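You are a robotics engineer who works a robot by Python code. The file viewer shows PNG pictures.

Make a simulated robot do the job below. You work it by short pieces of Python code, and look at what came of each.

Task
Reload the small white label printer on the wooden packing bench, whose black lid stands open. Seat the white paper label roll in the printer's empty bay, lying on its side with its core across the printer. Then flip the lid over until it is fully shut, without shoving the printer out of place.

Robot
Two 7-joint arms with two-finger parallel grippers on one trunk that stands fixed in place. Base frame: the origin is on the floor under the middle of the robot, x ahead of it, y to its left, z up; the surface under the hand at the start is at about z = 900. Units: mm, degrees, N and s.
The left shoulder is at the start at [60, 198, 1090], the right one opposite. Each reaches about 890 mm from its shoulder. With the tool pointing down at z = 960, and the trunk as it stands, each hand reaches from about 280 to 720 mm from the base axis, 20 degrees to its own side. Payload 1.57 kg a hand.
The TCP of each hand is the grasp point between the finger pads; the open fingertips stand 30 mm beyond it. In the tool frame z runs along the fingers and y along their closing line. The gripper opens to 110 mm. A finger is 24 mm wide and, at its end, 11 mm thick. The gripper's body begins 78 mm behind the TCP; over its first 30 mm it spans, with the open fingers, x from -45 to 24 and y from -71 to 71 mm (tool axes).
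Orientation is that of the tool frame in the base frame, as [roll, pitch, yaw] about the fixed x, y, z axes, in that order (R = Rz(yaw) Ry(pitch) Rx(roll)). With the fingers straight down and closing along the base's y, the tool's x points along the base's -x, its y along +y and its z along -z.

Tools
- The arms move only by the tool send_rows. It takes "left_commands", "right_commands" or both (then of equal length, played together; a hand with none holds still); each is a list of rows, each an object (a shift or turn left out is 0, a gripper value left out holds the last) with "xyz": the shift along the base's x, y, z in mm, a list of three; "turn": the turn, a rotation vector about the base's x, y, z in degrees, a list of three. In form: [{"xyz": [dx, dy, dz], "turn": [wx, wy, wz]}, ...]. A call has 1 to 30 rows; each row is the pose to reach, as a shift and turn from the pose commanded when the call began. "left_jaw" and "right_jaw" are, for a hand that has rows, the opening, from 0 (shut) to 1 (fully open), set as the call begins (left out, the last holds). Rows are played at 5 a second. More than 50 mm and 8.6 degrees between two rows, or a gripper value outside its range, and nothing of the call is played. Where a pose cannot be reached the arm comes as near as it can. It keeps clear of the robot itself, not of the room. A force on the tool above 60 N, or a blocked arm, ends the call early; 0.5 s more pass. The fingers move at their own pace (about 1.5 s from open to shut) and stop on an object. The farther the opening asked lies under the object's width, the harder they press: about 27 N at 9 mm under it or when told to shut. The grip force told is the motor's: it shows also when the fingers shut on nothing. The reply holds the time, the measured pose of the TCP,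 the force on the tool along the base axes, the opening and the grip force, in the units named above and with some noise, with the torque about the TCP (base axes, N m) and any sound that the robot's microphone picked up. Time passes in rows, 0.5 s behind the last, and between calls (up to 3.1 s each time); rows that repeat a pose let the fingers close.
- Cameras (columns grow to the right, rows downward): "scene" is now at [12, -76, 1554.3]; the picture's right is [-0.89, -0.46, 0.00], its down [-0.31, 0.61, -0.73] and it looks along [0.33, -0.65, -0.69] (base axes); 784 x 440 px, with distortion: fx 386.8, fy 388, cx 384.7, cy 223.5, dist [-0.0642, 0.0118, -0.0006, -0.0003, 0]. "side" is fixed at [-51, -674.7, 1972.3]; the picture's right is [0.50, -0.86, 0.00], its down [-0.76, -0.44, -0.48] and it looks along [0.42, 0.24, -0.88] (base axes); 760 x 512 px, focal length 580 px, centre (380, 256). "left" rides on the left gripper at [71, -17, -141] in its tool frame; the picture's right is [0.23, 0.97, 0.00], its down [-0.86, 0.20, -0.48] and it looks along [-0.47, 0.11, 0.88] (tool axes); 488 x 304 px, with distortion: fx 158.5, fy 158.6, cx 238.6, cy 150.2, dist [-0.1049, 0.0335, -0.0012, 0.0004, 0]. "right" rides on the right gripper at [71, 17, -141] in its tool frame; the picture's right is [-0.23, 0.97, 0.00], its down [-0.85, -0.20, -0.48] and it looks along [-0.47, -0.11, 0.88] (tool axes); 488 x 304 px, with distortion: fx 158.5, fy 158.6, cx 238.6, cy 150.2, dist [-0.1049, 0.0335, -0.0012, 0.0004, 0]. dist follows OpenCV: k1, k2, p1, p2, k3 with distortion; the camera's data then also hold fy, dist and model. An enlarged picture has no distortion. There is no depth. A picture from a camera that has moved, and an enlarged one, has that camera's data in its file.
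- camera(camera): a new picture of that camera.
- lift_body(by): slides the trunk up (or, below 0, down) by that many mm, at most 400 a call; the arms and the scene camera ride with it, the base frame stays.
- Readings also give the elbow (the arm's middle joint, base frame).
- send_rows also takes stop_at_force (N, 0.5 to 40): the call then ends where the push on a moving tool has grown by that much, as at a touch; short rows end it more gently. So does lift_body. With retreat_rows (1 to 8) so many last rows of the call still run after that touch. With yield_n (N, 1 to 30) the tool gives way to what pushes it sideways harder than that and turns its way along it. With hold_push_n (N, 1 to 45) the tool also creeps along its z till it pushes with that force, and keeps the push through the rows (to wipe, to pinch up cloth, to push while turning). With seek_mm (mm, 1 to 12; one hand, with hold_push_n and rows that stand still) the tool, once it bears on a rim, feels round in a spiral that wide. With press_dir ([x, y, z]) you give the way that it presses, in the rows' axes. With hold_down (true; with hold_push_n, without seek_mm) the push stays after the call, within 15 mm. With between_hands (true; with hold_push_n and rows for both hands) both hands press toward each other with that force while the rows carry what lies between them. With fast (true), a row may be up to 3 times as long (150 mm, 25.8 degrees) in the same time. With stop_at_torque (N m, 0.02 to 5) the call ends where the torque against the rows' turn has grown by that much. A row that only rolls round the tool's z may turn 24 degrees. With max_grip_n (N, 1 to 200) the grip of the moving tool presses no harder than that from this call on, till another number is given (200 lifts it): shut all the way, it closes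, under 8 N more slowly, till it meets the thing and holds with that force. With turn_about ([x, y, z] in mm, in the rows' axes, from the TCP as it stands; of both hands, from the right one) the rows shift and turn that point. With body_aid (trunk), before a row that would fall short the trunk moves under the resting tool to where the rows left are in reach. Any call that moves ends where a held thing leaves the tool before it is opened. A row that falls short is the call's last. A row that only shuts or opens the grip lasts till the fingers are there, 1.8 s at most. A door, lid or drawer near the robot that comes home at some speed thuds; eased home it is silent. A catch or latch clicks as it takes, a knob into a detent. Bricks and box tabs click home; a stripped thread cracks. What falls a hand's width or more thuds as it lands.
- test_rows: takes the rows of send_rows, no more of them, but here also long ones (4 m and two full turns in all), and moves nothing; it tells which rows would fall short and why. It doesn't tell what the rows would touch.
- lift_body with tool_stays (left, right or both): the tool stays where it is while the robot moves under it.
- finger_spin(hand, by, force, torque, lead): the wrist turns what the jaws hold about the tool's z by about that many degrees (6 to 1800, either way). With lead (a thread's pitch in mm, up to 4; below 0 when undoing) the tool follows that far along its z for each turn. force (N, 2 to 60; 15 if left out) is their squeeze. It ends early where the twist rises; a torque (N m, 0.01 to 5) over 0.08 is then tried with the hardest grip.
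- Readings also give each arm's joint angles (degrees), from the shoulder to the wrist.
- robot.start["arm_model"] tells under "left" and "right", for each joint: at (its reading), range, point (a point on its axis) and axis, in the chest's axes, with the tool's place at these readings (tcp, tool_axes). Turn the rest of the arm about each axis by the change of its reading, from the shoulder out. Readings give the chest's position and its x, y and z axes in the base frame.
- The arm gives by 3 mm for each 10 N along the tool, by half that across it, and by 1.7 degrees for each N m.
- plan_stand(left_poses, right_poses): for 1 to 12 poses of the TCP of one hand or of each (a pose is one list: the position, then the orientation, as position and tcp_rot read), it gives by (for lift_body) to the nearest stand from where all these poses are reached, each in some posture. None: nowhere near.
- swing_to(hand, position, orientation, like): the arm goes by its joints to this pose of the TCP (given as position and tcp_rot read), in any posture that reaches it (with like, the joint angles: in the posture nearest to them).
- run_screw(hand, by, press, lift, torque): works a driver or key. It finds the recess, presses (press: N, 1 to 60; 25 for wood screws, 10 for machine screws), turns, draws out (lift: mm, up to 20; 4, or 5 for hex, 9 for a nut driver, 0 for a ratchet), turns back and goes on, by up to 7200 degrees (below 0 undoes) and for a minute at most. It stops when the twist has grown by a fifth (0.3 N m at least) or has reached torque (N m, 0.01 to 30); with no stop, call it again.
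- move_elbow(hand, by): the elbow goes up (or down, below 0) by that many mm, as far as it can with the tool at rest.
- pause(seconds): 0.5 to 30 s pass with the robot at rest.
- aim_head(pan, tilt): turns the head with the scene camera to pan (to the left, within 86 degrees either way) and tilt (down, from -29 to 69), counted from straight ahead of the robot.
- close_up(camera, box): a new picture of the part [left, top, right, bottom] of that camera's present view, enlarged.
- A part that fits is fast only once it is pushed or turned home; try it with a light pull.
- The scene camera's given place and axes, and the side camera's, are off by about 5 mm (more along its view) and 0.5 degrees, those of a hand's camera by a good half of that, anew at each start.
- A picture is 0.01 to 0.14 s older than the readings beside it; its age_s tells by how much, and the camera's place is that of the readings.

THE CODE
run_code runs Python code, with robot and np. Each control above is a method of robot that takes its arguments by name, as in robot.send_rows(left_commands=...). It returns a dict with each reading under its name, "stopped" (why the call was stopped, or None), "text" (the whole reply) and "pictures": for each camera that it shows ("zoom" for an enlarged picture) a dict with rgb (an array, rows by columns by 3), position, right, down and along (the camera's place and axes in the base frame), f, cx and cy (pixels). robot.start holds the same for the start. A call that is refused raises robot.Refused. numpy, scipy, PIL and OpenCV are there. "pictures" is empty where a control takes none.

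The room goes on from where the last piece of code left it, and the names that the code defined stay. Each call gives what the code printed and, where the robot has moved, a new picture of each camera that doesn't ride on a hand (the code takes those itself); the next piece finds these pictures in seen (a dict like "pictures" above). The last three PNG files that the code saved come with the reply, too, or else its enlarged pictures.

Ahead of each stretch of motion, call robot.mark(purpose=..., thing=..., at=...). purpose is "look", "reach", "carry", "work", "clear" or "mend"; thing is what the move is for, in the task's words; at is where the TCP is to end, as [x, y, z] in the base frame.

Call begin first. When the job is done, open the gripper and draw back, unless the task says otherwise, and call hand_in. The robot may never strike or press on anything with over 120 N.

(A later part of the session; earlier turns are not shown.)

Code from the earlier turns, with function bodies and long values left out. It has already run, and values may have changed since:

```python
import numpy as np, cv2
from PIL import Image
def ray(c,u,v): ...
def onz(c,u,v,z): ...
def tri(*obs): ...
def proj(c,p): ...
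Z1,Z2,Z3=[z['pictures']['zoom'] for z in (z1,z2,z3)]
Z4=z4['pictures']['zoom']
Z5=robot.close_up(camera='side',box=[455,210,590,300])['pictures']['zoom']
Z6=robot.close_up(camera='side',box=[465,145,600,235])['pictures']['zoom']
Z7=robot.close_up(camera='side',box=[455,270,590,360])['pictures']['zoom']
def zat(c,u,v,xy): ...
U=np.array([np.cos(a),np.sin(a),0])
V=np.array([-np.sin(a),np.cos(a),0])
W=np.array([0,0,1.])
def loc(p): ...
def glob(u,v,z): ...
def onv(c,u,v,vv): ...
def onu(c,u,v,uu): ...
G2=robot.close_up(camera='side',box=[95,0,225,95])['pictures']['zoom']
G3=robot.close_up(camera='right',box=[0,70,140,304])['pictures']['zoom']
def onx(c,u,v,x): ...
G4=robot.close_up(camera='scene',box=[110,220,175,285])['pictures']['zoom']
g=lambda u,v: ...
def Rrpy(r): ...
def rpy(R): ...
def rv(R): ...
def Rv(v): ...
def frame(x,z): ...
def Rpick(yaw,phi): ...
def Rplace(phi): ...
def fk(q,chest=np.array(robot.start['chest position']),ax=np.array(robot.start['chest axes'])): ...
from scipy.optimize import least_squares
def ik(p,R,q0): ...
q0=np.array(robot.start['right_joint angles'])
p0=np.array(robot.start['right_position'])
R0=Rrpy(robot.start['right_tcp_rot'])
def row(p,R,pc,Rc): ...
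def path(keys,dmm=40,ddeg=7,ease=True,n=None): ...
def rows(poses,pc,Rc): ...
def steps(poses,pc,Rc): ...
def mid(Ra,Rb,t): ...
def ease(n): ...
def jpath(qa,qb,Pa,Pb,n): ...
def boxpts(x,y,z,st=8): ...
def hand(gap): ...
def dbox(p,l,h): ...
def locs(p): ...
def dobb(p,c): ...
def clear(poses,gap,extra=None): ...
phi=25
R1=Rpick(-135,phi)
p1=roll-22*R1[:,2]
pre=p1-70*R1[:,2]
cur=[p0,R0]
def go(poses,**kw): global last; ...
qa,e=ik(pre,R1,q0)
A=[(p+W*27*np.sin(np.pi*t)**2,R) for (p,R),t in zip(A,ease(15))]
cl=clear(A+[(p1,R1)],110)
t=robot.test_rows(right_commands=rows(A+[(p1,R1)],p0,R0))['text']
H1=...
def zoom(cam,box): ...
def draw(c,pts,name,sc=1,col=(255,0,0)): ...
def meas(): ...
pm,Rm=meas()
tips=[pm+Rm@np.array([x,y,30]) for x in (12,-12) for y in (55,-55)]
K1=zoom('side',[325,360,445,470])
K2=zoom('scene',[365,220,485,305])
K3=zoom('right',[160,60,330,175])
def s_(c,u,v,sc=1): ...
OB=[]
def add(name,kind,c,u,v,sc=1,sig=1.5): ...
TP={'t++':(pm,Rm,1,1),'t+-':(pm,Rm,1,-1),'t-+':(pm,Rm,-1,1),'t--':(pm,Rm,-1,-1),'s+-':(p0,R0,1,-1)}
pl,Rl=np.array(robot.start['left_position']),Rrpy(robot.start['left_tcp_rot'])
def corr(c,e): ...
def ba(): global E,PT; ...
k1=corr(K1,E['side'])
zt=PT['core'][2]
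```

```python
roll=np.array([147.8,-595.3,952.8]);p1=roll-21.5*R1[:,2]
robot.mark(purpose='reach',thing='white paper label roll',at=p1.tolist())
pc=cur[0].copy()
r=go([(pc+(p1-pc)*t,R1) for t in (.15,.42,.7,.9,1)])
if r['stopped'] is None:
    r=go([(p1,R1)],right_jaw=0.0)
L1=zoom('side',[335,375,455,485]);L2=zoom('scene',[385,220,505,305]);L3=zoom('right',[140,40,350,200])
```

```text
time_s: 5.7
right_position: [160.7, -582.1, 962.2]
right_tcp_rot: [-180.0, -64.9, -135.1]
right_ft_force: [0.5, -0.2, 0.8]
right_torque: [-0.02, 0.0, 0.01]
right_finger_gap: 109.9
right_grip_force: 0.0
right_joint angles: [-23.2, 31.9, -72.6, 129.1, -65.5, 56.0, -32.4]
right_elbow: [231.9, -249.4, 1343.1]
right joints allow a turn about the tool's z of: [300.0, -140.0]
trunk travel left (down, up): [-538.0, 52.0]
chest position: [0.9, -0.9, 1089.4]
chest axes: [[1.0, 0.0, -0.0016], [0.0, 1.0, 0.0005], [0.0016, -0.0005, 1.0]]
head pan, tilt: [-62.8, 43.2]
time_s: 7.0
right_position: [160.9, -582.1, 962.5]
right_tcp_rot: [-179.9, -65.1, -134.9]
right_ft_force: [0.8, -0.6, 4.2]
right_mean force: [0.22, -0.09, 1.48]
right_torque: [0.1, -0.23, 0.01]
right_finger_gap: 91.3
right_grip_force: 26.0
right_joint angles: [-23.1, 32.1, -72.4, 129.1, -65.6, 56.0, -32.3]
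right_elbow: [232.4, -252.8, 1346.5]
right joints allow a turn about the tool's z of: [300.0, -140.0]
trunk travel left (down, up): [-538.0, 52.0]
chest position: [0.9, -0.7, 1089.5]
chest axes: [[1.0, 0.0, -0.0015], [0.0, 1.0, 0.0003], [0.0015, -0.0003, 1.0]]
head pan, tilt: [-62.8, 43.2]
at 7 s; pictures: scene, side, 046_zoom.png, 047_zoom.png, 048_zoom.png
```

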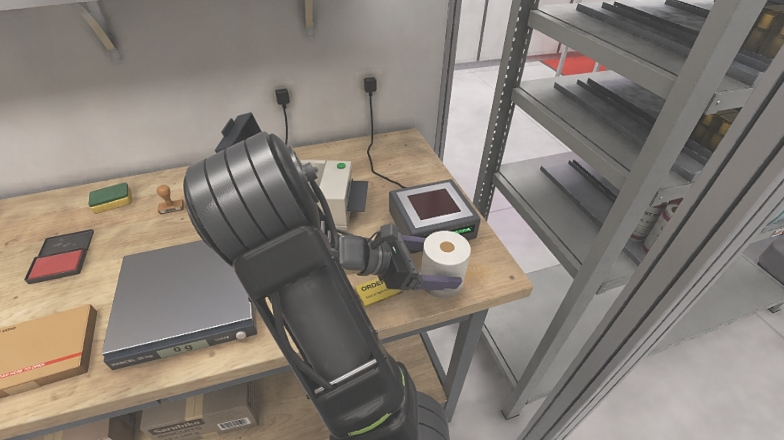

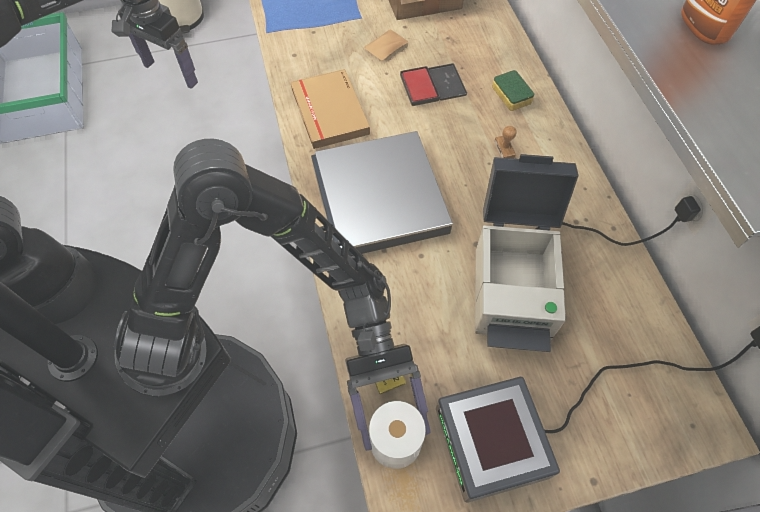

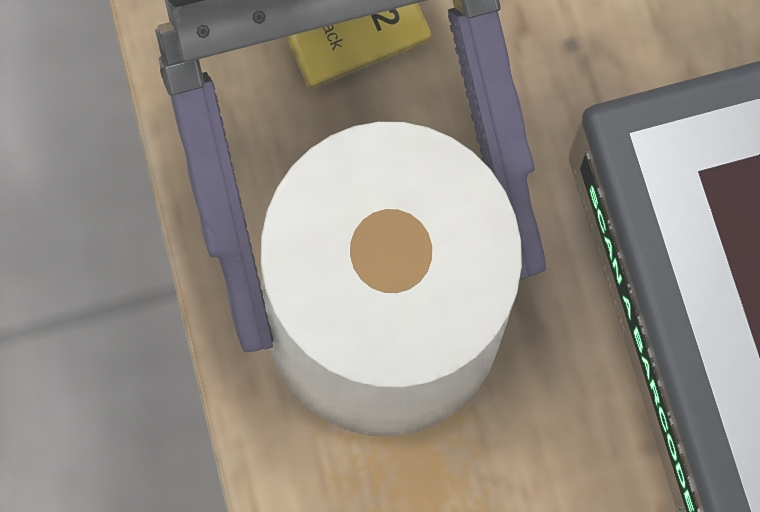

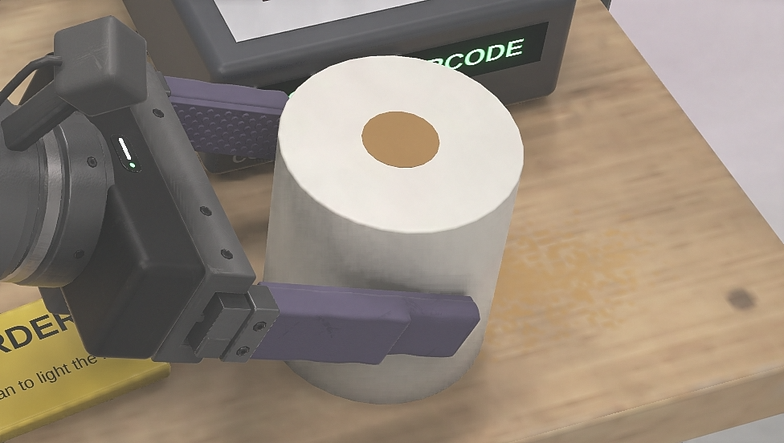

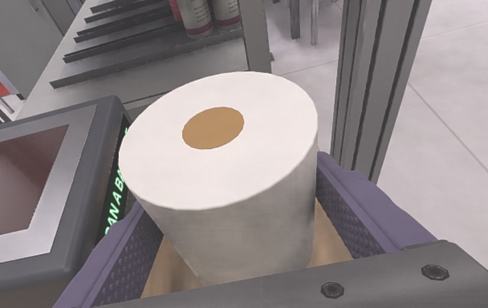

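```python
z5=corr(Z5,E['side']);ZR=1004.5
P={n:onz(z5,*uv,ZR) for n,uv in dict(inRL=(198,111),inRR=(555,140),inFL=(198,414),inFR=(570,444)).items()}
for k,v in P.items():print(k,loc(v))
bay=sum(P.values())/4;print(bay,loc(bay),'floor',zat(z5,495,253,P['inRR']))
th=np.linspace(0,2*np.pi,36,endpoint=False)
RP=np.vstack([np.c_[45.7*np.cos(th),45.7*np.sin(th),np.full(36,z)] for z in np.linspace(-52,52,9)])@R1+[0,0,21.5]
R2=Rplace(phi);hov=np.r_[bay[:2],1068]-21.5*R2[:,2]
qn=np.array(last['right_joint angles'])
up=p1+np.array([8,6,55]);qb,_=ik(up,R1,qn);qc,e=ik(hov+15*W,R2,np.array([0,30,-45,65,-15,60,25.]));print(qb,qc,e)
J=jpath(qb,qc,(up,R1),(hov+15*W,R2),11)
for p,R in J:print(loc(p+21.5*R[:,2]),np.linalg.norm(rv(R@R1.T)).round())
def rc(u,v,z,R):return (glob(u,v,z)-21.5*R[:,2],R)
B=path([(p1,R1),(up,R1),rc(-275,158,1058,J[3][1]),rc(-160,80,1088,J[6][1]),rc(-45,17,1090,mid(J[8][1],R2,.4)),(hov,R2)],dmm=30,ddeg=6.8)
print(steps(B,*cur),clear(B,91.3,RP))
print(np.array([loc(p+21.5*R[:,2]) for p,R in B]).round().tolist())
print(robot.test_rows(right_commands=rows(B+[(hov-80*W,R2)],*cur))['text'])
```

```text
inRL [  61.    58.6 1004.5]
inRR [  60.9  -64.2 1004.5]
inFL [ -56.6   58.4 1004.5]
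inFR [ -56.1  -63.2 1004.5]
[ 544.9 -643.5 1004.5] [   2.3   -2.6 1004.5] floor (array([ 624.1, -674.1,  923.5]), np.float64(0.6381956480828616))
[-39.1  25.4 -84.8 128.3 -64.4  64.  -40.4] [  6.2  31.4 -41.7  55.4  -5.9  63.8  27.4] 0.016360897617628614
[-318.6  201.6 1008.1] 5.0
[-297.3  182.8 1008.3] 17.0
[-266.2  157.9 1008. ] 31.0
[-232.   133.2 1008.2] 46.0
[-195.2  108.9 1009.8] 61.0
[-156.4   85.  1014.1] 75.0
[-116.5   61.9 1022.2] 89.0
[ -76.4   39.7 1035.3] 103.0
[ -37.4   18.7 1054.3] 117.0
[  -9.9    4.  1072.9] 128.0
[   2.3   -2.6 1083. ] 132.0
(25, np.float64(27.3), np.float64(8.3)) {'scale': 119.0, 'scanner': 18.0, 'printer': 10.0, 'tray': 46.0, 'lid': 22.0, 'table': 10.0}
[[-336.0, 209.0, 963.0], [-332.0, 210.0, 986.0], [-327.0, 210.0, 1011.0], [-322.0, 208.0, 1030.0], [-317.0, 203.0, 1042.0], [-311.0, 197.0, 1050.0], [-304.0, 189.0, 1054.0], [-296.0, 179.0, 1056.0], [-286.0, 169.0, 1057.0], [-275.0, 158.0, 1058.0], [-261.0, 146.0, 1060.0], [-246.0, 135.0, 1064.0], [-230.0, 124.0, 1068.0], [-212.0, 112.0, 1073.0], [-193.0, 100.0, 1079.0], [-174.0, 89.0, 1084.0], [-155.0, 77.0, 1089.0], [-135.0, 65.0, 1094.0], [-115.0, 53.0, 1098.0], [-95.0, 42.0, 1099.0], [-73.0, 30.0, 1097.0], [-50.0, 19.0, 1092.0], [-26.0, 9.0, 1082.0], [-7.0, 1.0, 1073.0], [2.0, -3.0, 1068.0]]
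every row is in reach
at 7 s; pictures: scene, side
```

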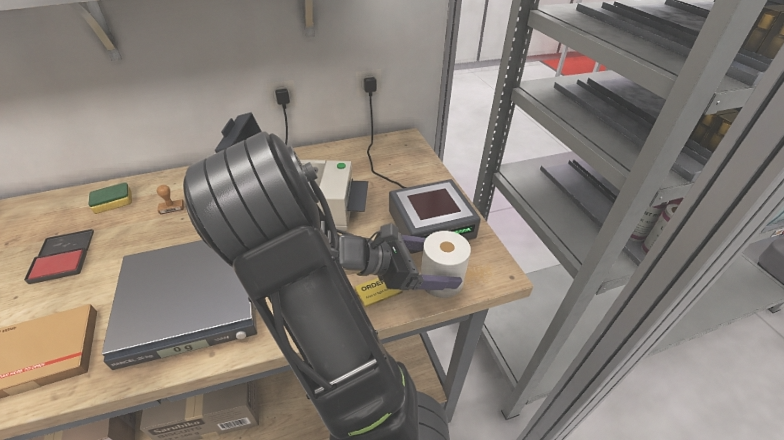

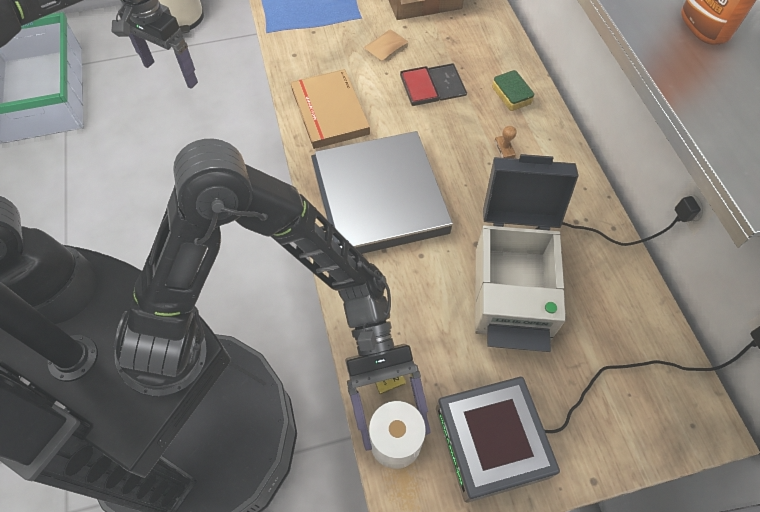

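```python
robot.mark(purpose='carry',thing='white paper label roll',at=(hov-76*W).tolist())
r=go(B)
M1=zoom('side',[455,190,610,310]);M2=zoom('scene',[190,70,380,240]);M3=zoom('right',[110,10,380,220])
Image.fromarray(M1['rgb']).save('m1.png');Image.fromarray(M2['rgb']).save('m2.png');draw(M3,[],'m3.png',3)
```

```text
time_s: 12.4
right_position: [540.3, -636.9, 1086.8]
right_tcp_rot: [-179.8, 24.8, 115.2]
right_ft_force: [-0.3, -0.7, -3.8]
right_torque: [0.02, -0.02, 0.0]
right_finger_gap: 91.3
right_grip_force: 26.9
right_joint angles: [-1.9, 36.6, -60.3, 58.1, 9.5, 61.7, 20.2]
right_elbow: [259.2, -304.8, 1303.6]
right joints allow a turn about the tool's z of: [170.0, -210.0]
trunk travel left (down, up): [-538.0, 52.0]
chest position: [2.8, -1.4, 1088.9]
chest axes: [[1.0, 0.0, -0.0022], [0.0, 1.0, 0.0011], [0.0022, -0.0011, 1.0]]
head pan, tilt: [-62.8, 43.2]
at 12 s; pictures: scene, side, m1.png, m2.png, m3.png
```

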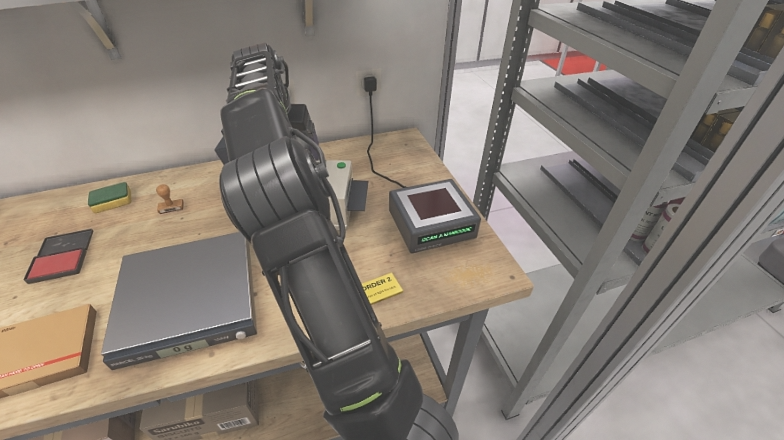

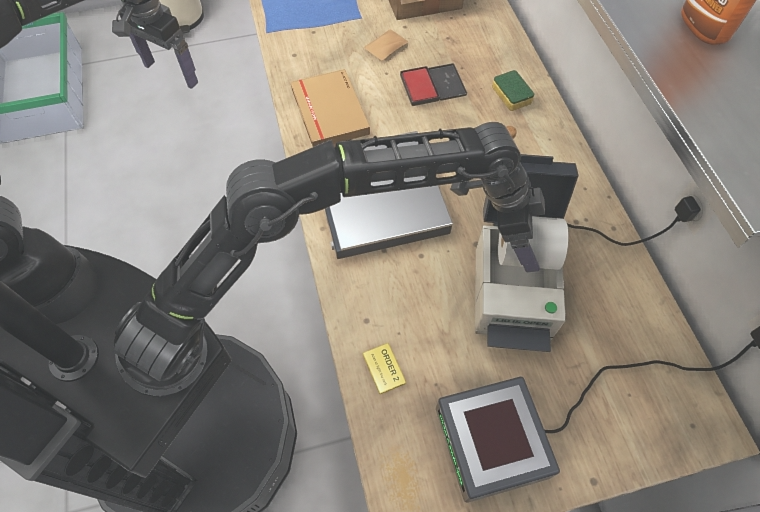

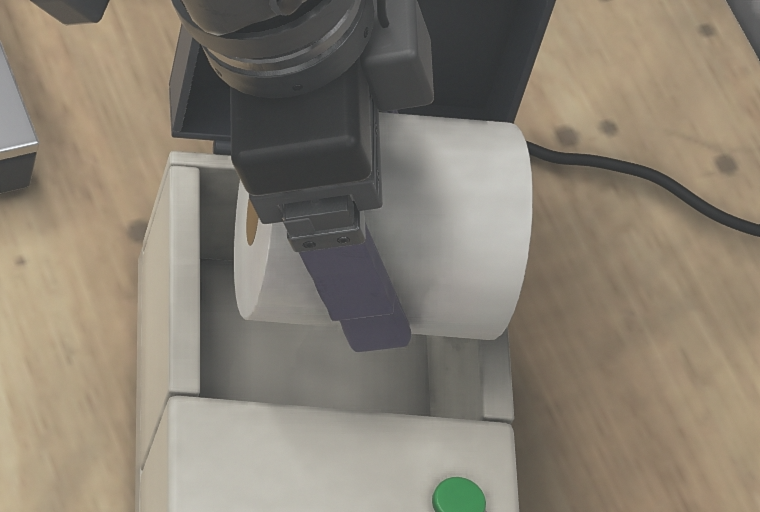

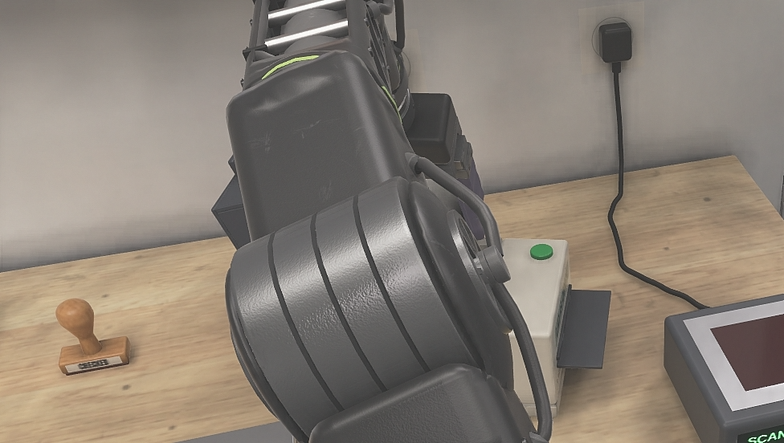

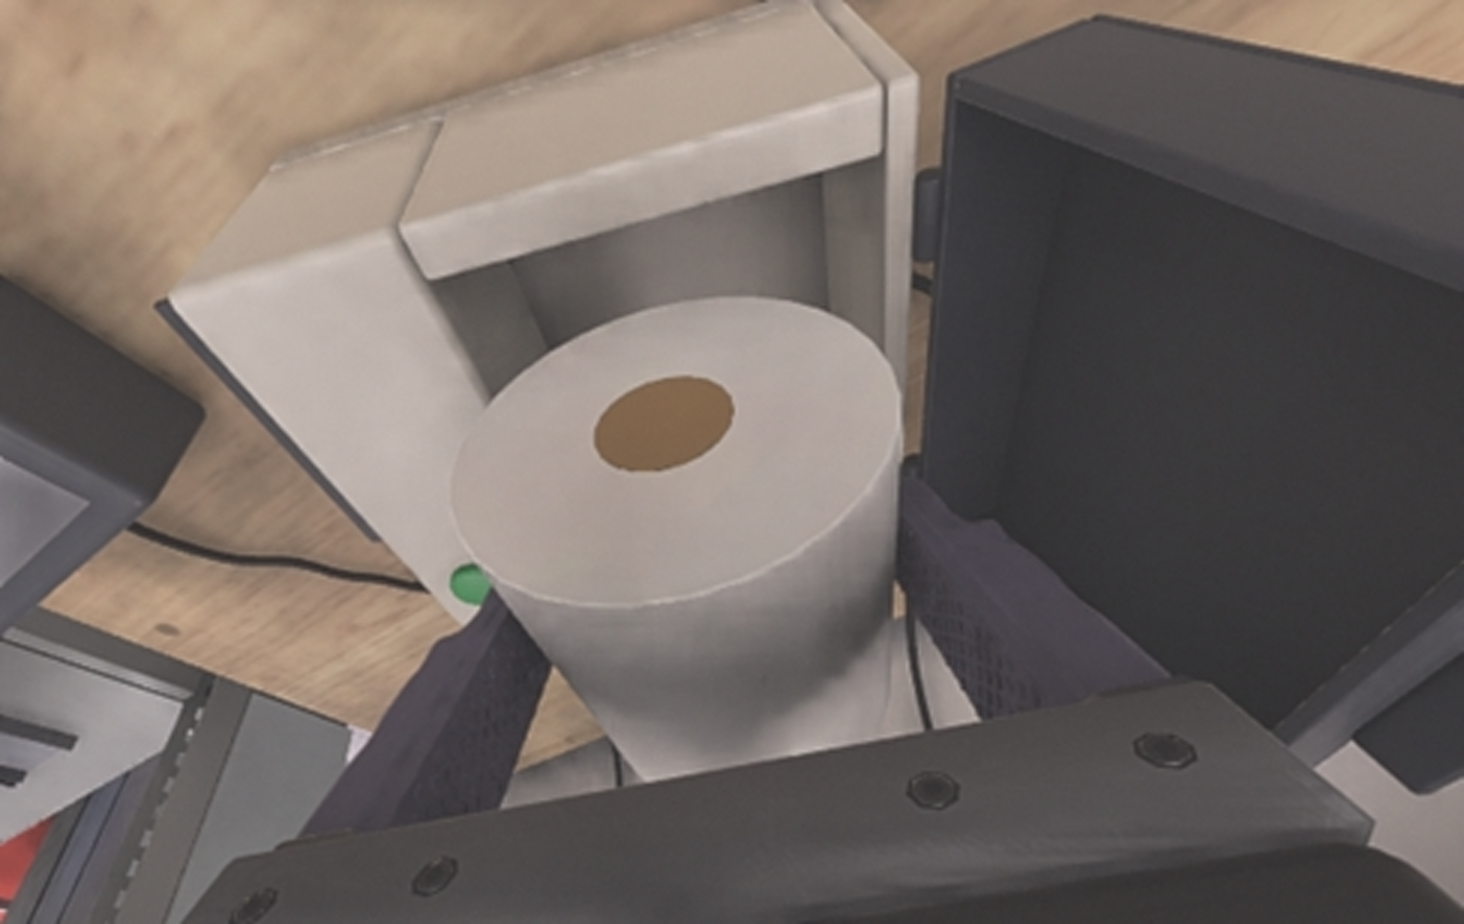

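```python
pm2,Rm2=meas()
m3=corr(M3,E['hand'])
for n,uv in dict(inFL=(428,281),inRL=(884,155),fL=(397,222),rearL=(917,76),frontL=(169,296),fe=(487,400),re=(886,350)).items():print(n,loc(onz(*s_(m3,*uv,3),ZR)))
print('roll c',loc(pm2+21.5*Rm2[:,2]),'core',loc(onv(*s_(m3,664,424,3),49.3)))
def tool(c,u,v,p,R):o,d=ray(c,u,v);return d@R*100
print(tool(L3,213,128,p1,Rrpy([-179.9,-65.1,-134.9])),tool(*s_(M3,664,424,3),pm2,Rm2))
for n,uv in dict(inFL=(428,281),inRL=(884,155),fL=(397,222),rearL=(917,76),frontL=(169,296),lidlowL=(949,74),lidbackL=(1095,15)).items():add(n,'hand',M3,*uv,3,1)
add('inFL','side',Z5,198,412);add('inRL','side',Z5,198,110)
add('core2','hand',M3,664,424,3,1);add('core2','side',M1,254,208,1,4)
add('button','scene',M2,541,250);add('trayR','scene',M2,611,290);add('trayL','scene',M2,604,367)
ba()
m3=corr(M3,E['hand']);m1=corr(M1,E['side'])
pts=list(RP[:36]@Rm2.T+pm2)+list(RP[-36:]@Rm2.T+pm2)+[pm2+Rm2@np.array([x,s*y,z]) for x in (-12,12) for s in (1,-1) for y,z in ((56.6,30),(61.6,-2))]
draw(m1,pts,'m1.png',2);draw(m3,pts,'m3.png',3)
M4=zoom('right',[300,60,488,260]);draw(M4,[],'m4.png',3)
```

```text
inFL [ -53.9   58.6 1004.5]
inRL [  62.    58.7 1004.5]
fL [ -53.5   72.7 1004.5]
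rearL [  69.    72.1 1004.5]
frontL [-116.7   71.  1004.5]
fe [ -55.8   23.1 1004.5]
re [  63.3    7.6 1004.5]
roll c [   0.9   -3.7 1067.3] core [   2.2   49.3 1072.7]
[-18.7 -10.5  97.7] [-18.7 -11.   97.6]
{'side': [-0.09, -0.77, 1.99, 0.02, 0.14, -0.07], 'scene': [-2.72, -1.67, 4.04, 0.08, -0.32, -0.3], 'hand': [-1.62, -2.41, 6.2, 0.02, 0.15, 0.1]} [11.6 56.  29.8] rms 0.46 max 2.1
button [ 476.2 -729.4 1007.8] [ -96.2  -51.5 1007.8]
core [ 148.2 -595.4 1004.5] [-337.3  208.1 1004.5]
core2 [ 523.3 -599.  1069.7] [   1.4   46.9 1069.7]
dR [ 127.2 -735.   957. ] [-415.2   90.3  957. ]
fL [ 461.5 -600.7 1003. ] [ -55.4   71.3 1003. ]
fR [ 524.5 -735.8 1003. ] [ -55.1  -77.7 1003. ]
frontL [ 404.5 -628.5 1002.7] [-118.8   70.2 1002.7]
frontR [ 467.6 -762.1 1003.1] [-117.8  -77.6 1003.1]
gFL [ 237.  -675.3  970.9] [-290.4   98.2  970.9]
gFR [ 166.6 -745.7  971.3] [-383.9   64.   971.3]
inFL [ 467.6 -612.7 1002.9] [ -54.9   57.9 1002.9]
inRL [ 573.2 -563.  1004.2] [  61.8   58.5 1004.2]
knot [ 276.9 -608.5  900. ] [-226.1  142.   900. ]
lidbackL [ 609.9 -531.1  999.1] [108.6  72.  999.1]
lidlowL [ 578.8 -545.6 1008.5] [  74.2   72.  1008.5]
lidtopL [ 640.9 -516.6 1123.1] [ 142.8   72.1 1123.1]
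lidupL [ 608.8 -531.6 1131.8] [ 107.4   72.  1131.8]
lidupR [ 671.9 -666.8 1131.7] [ 107.7  -77.2 1131.7]
rearL [ 573.8 -548.1 1003.8] [  68.7   71.8 1003.8]
trayL [ 372.3 -660.8  954.8] [-161.6   54.4  954.8]
trayR [ 421.7 -765.3  954.3] [-160.8  -61.2  954.3]
wFL [ 236.5 -647.1  970.5] [-278.9  124.   970.5]
wFR [ 137.9 -746.9  970.2] [-410.4   75.   970.2]
at 12 s; pictures: m1.png, m3.png, m4.png
```

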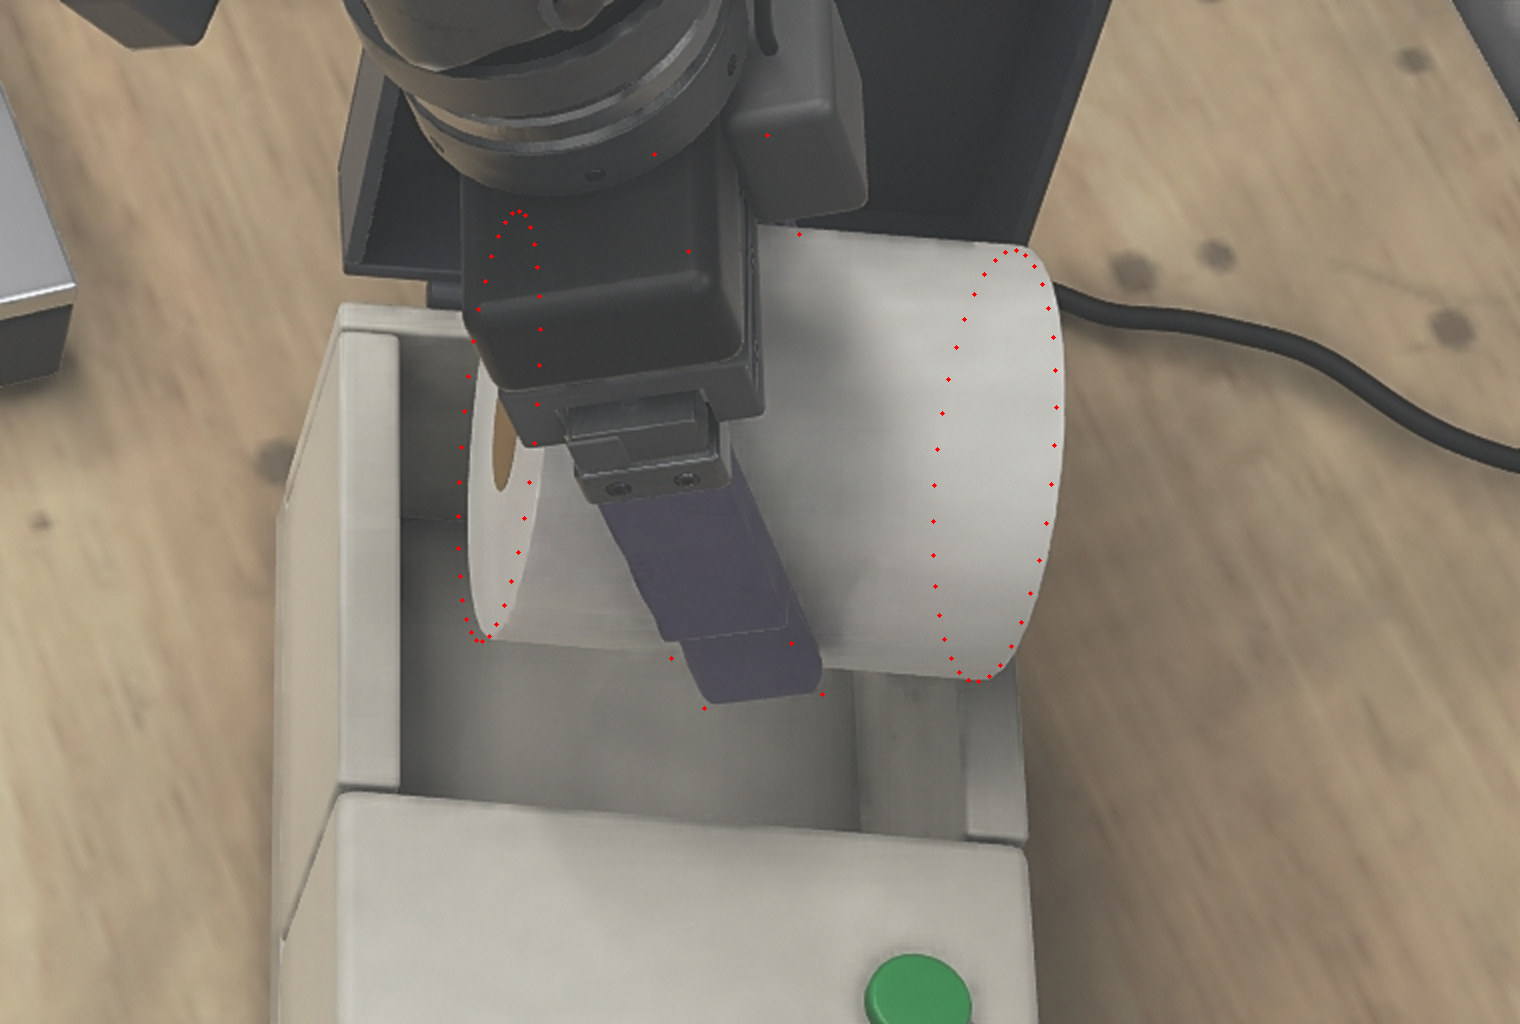

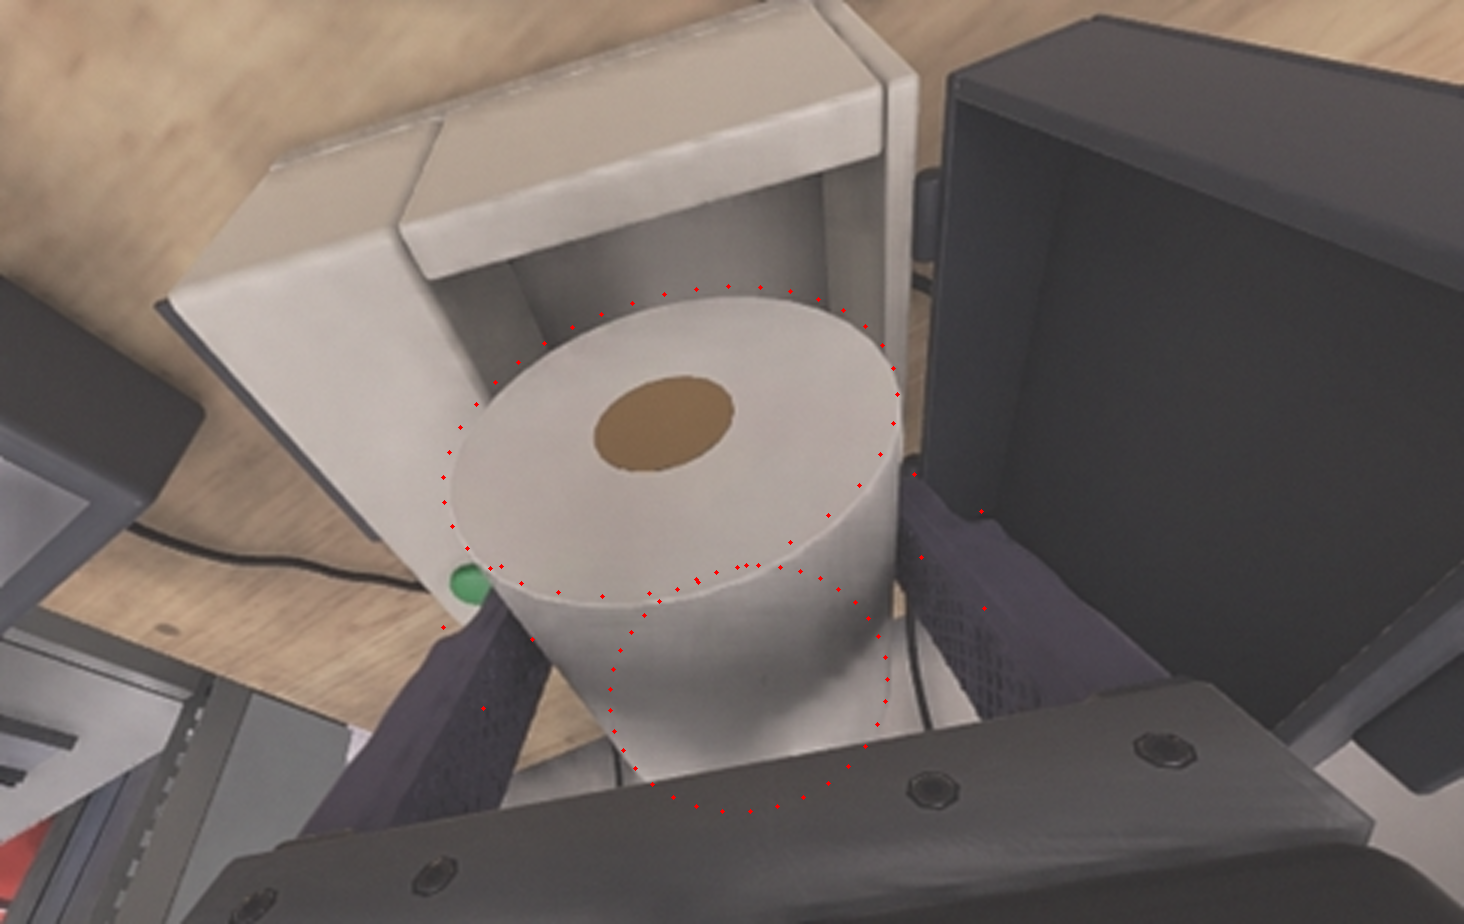

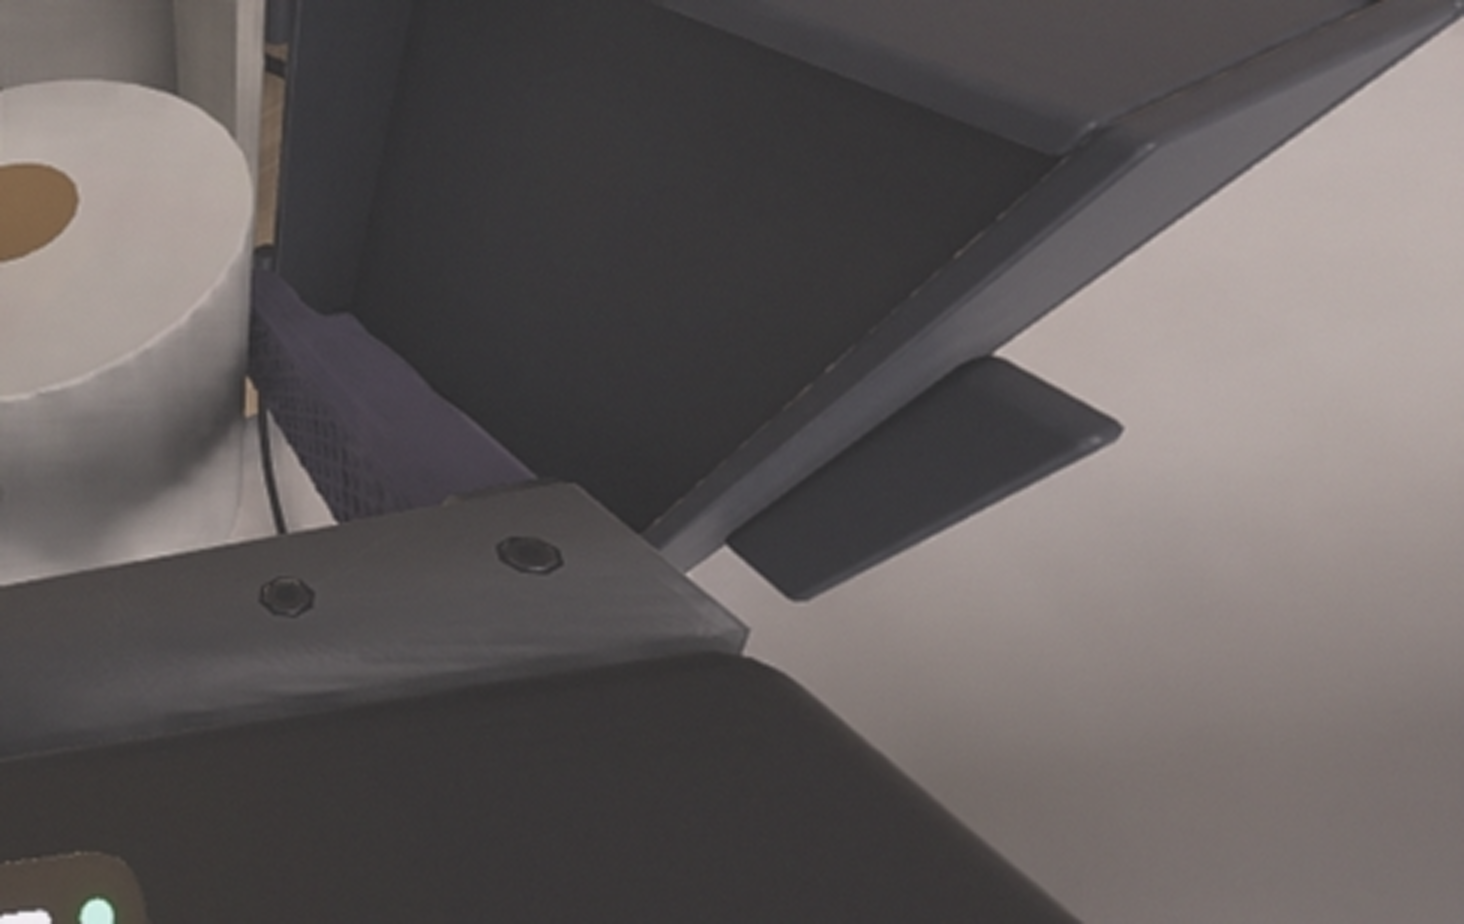

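```python
pc=cur[0].copy();tg=pc+1.6*U+2*V-45*W
r=go([(pc+(tg-pc)*t,R2) for t in (.18,.5,.82,1)])
pm3,Rm3=meas();print(loc(pm3+21.5*Rm3[:,2]))
N1=zoom('side',[465,215,585,300]);N3=zoom('right',[130,40,350,190])
draw(N1,[],'n1.png',2);draw(N3,[],'n3.png',3)
```

```text
time_s: 14.3
right_position: [542.0, -633.5, 1043.2]
right_tcp_rot: [-179.6, 24.8, 115.2]
right_ft_force: [0.5, -0.2, -3.7]
right_torque: [0.06, 0.0, 0.01]
right_finger_gap: 91.3
right_grip_force: 27.1
right_joint angles: [-2.8, 37.5, -59.6, 65.2, 9.4, 54.5, 20.8]
right_elbow: [264.1, -301.0, 1301.0]
right joints allow a turn about the tool's z of: [170.0, -210.0]
trunk travel left (down, up): [-538.0, 52.0]
chest position: [2.9, -1.3, 1088.9]
chest axes: [[1.0, 0.0, -0.0023], [0.0, 1.0, 0.001], [0.0023, -0.001, 1.0]]
head pan, tilt: [-62.8, 43.2]
[   3.8   -1.3 1023.7]
at 14 s; pictures: scene, side, n1.png, n3.png
```

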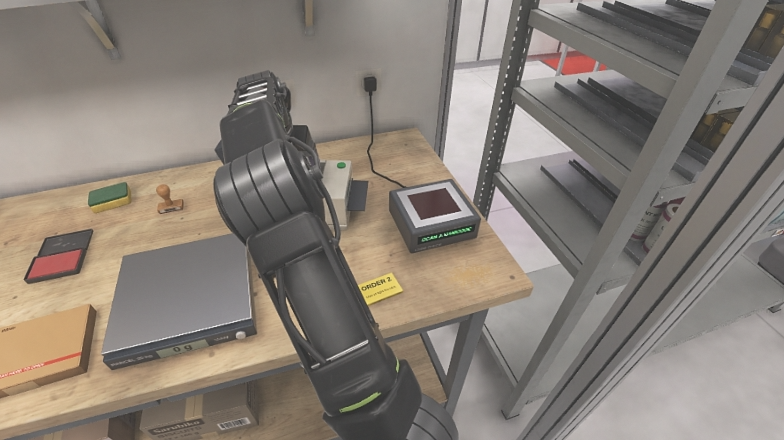

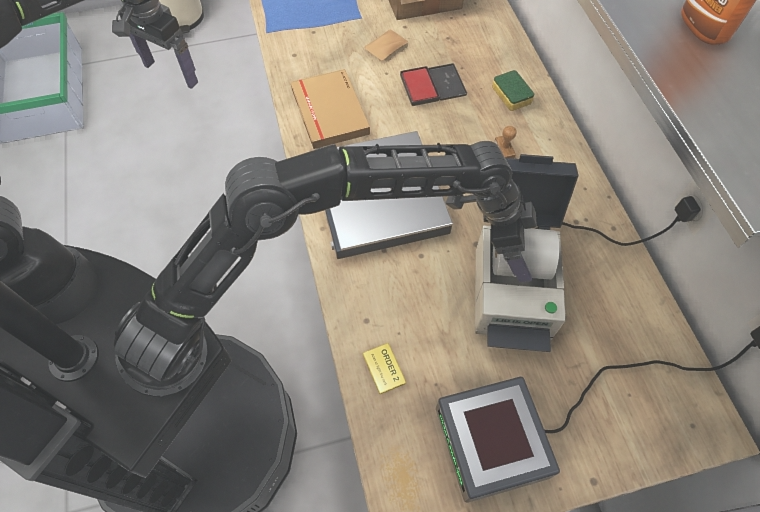

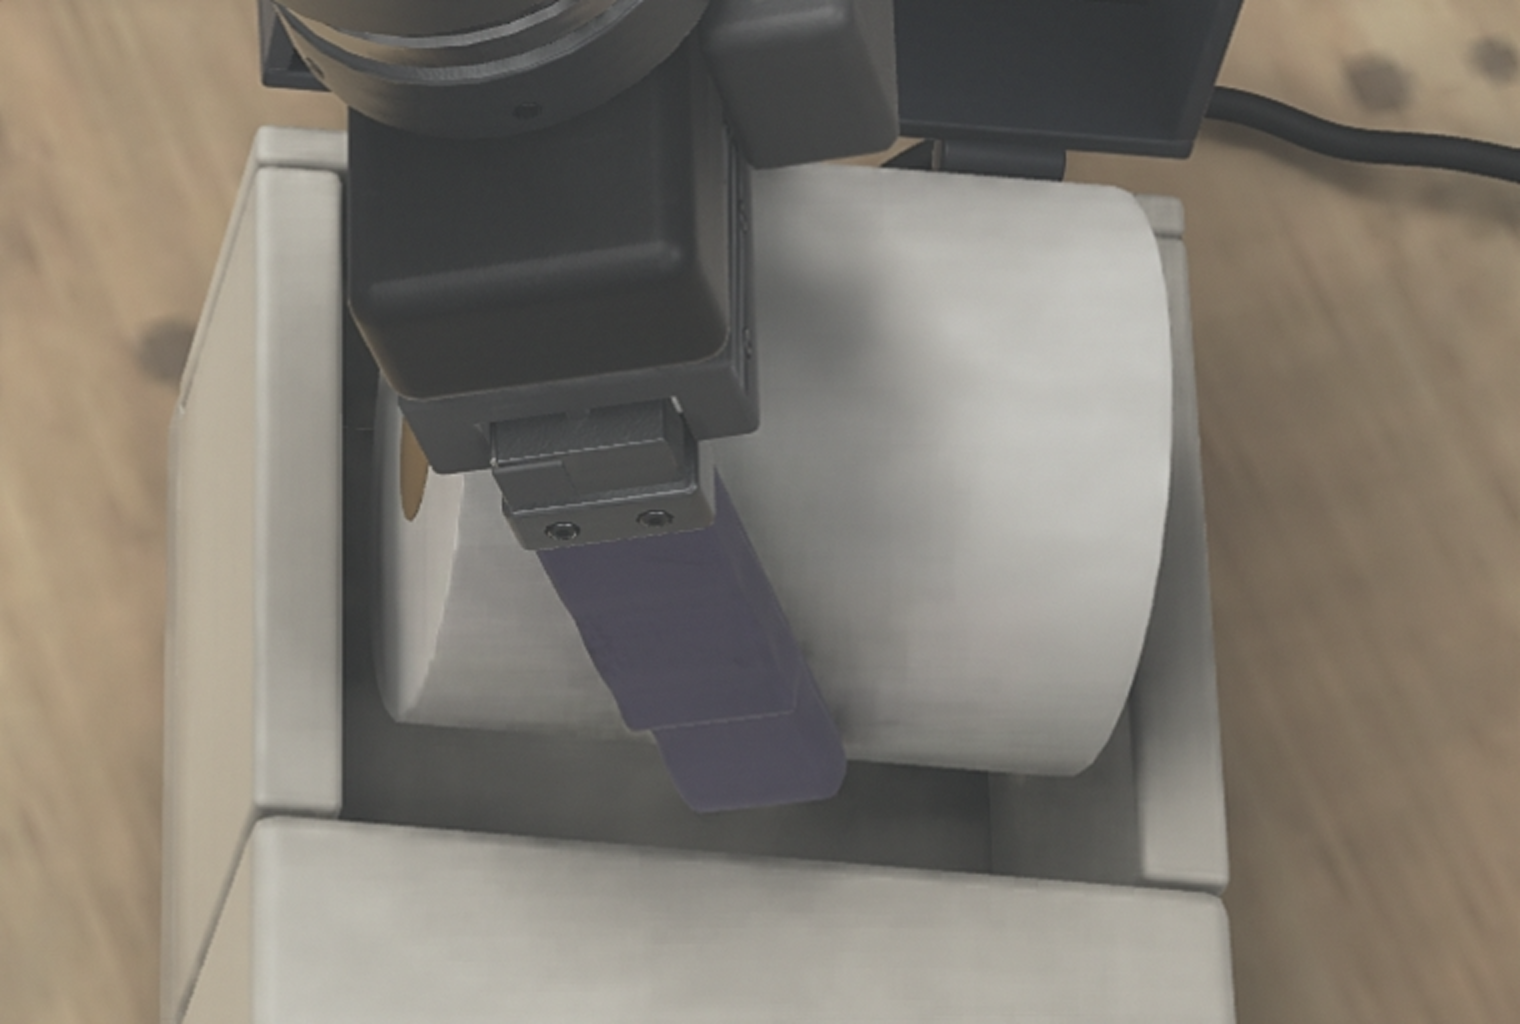

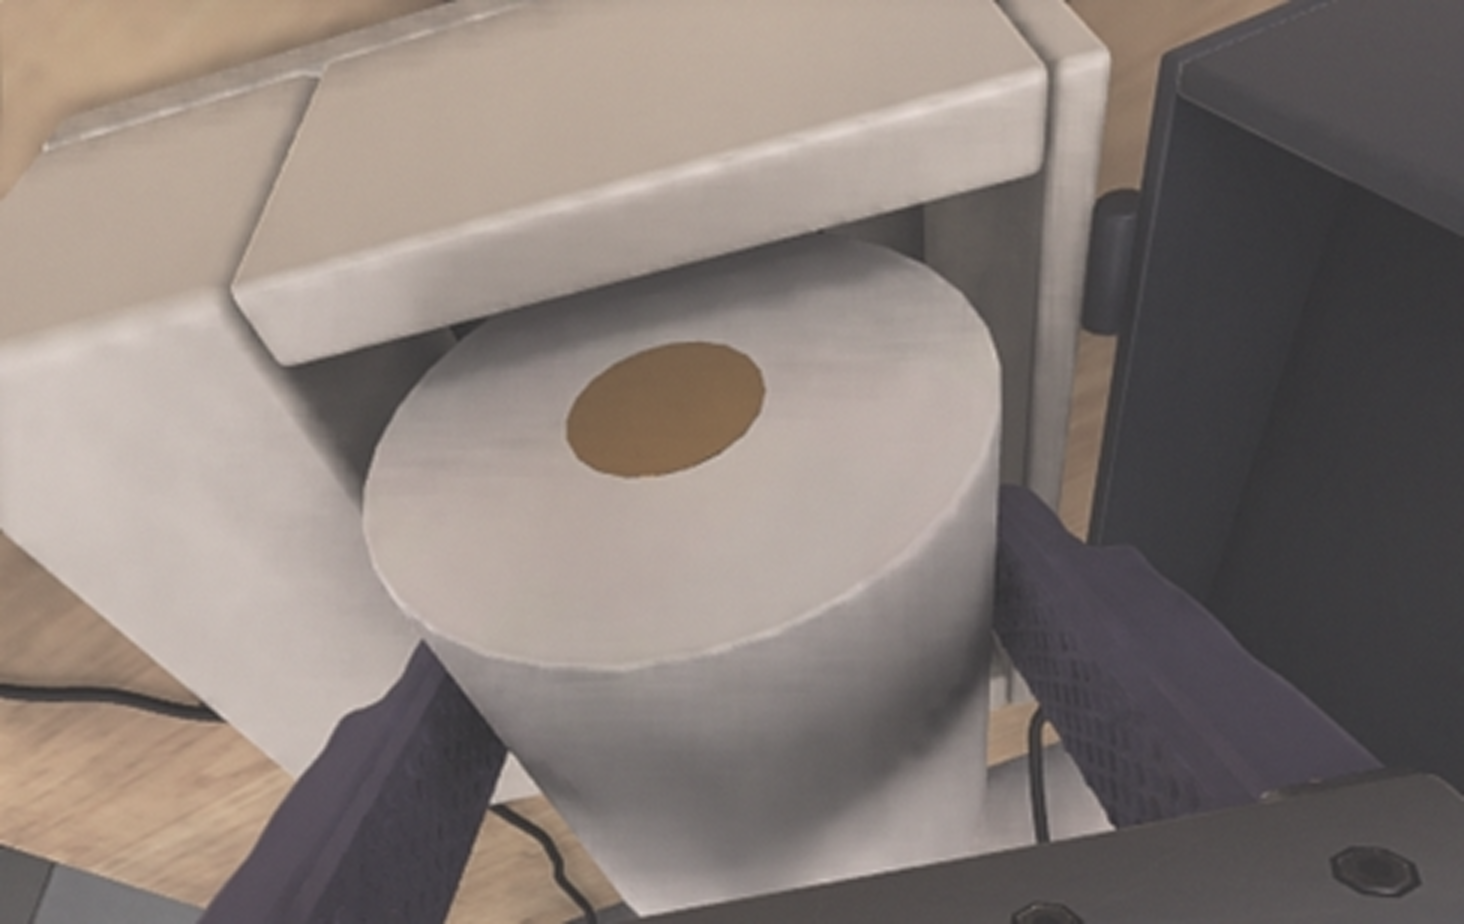

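```python
n3=corr(N3,E['hand']);ZR=1003.5
Q={n:loc(onz(*s_(n3,*uv,3),ZR)) for n,uv in dict(inFL=(283,369),inRL=(1043,172),fL=(230,291),rearL=(1110,48),re=(1030,480)).items()}
co=loc(onv(*s_(n3,666,408,3),49.5));print(Q,co)
du=(Q['inFL'][0]+Q['inRL'][0])/2-co[0];print('du',du)
if abs(du)<2.5:
    pc=cur[0].copy()
    r=go([(pc+0.6*du*U-d*W,R2) for d in (4,8,12,17,22,27,31,34)],stop_at_force=5)
    pm3,Rm3=meas();print(loc(pm3+21.5*Rm3[:,2]))
    N1=zoom('side',[465,215,585,300]);N3=zoom('right',[130,40,350,190])
    draw(N1,[],'n1.png',1);draw(N3,[],'n3.png',2)
```

```text
{'inFL': array([ -55.2,   56.7, 1003.5]), 'inRL': array([  62.2,   57.5, 1003.5]), 'fL': array([ -55.1,   70. , 1003.5]), 'rearL': array([  69.7,   71.3, 1003.5]), 're': array([  64. ,   -1.2, 1003.5])} [   3.5   49.5 1025.8]
du -0.05596944398518788
time_s: 16.3
right_position: [541.4, -632.8, 1008.8]
right_tcp_rot: [-179.6, 24.8, 115.2]
right_ft_force: [-0.1, 0.1, -3.9]
right_torque: [0.03, 0.0, 0.0]
right_finger_gap: 91.3
right_grip_force: 27.5
right_joint angles: [-2.1, 38.8, -58.5, 68.9, 10.0, 49.6, 20.9]
right_elbow: [269.0, -300.4, 1292.4]
right joints allow a turn about the tool's z of: [170.0, -210.0]
trunk travel left (down, up): [-538.0, 52.0]
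chest position: [2.9, -1.4, 1088.9]
chest axes: [[1.0, 0.0, -0.0023], [0.0, 1.0, 0.0011], [0.0023, -0.0011, 1.0]]
head pan, tilt: [-62.8, 43.2]
[  3.5  -0.4 989.3]
at 16 s; pictures: scene, side, n1.png, n3.png
```

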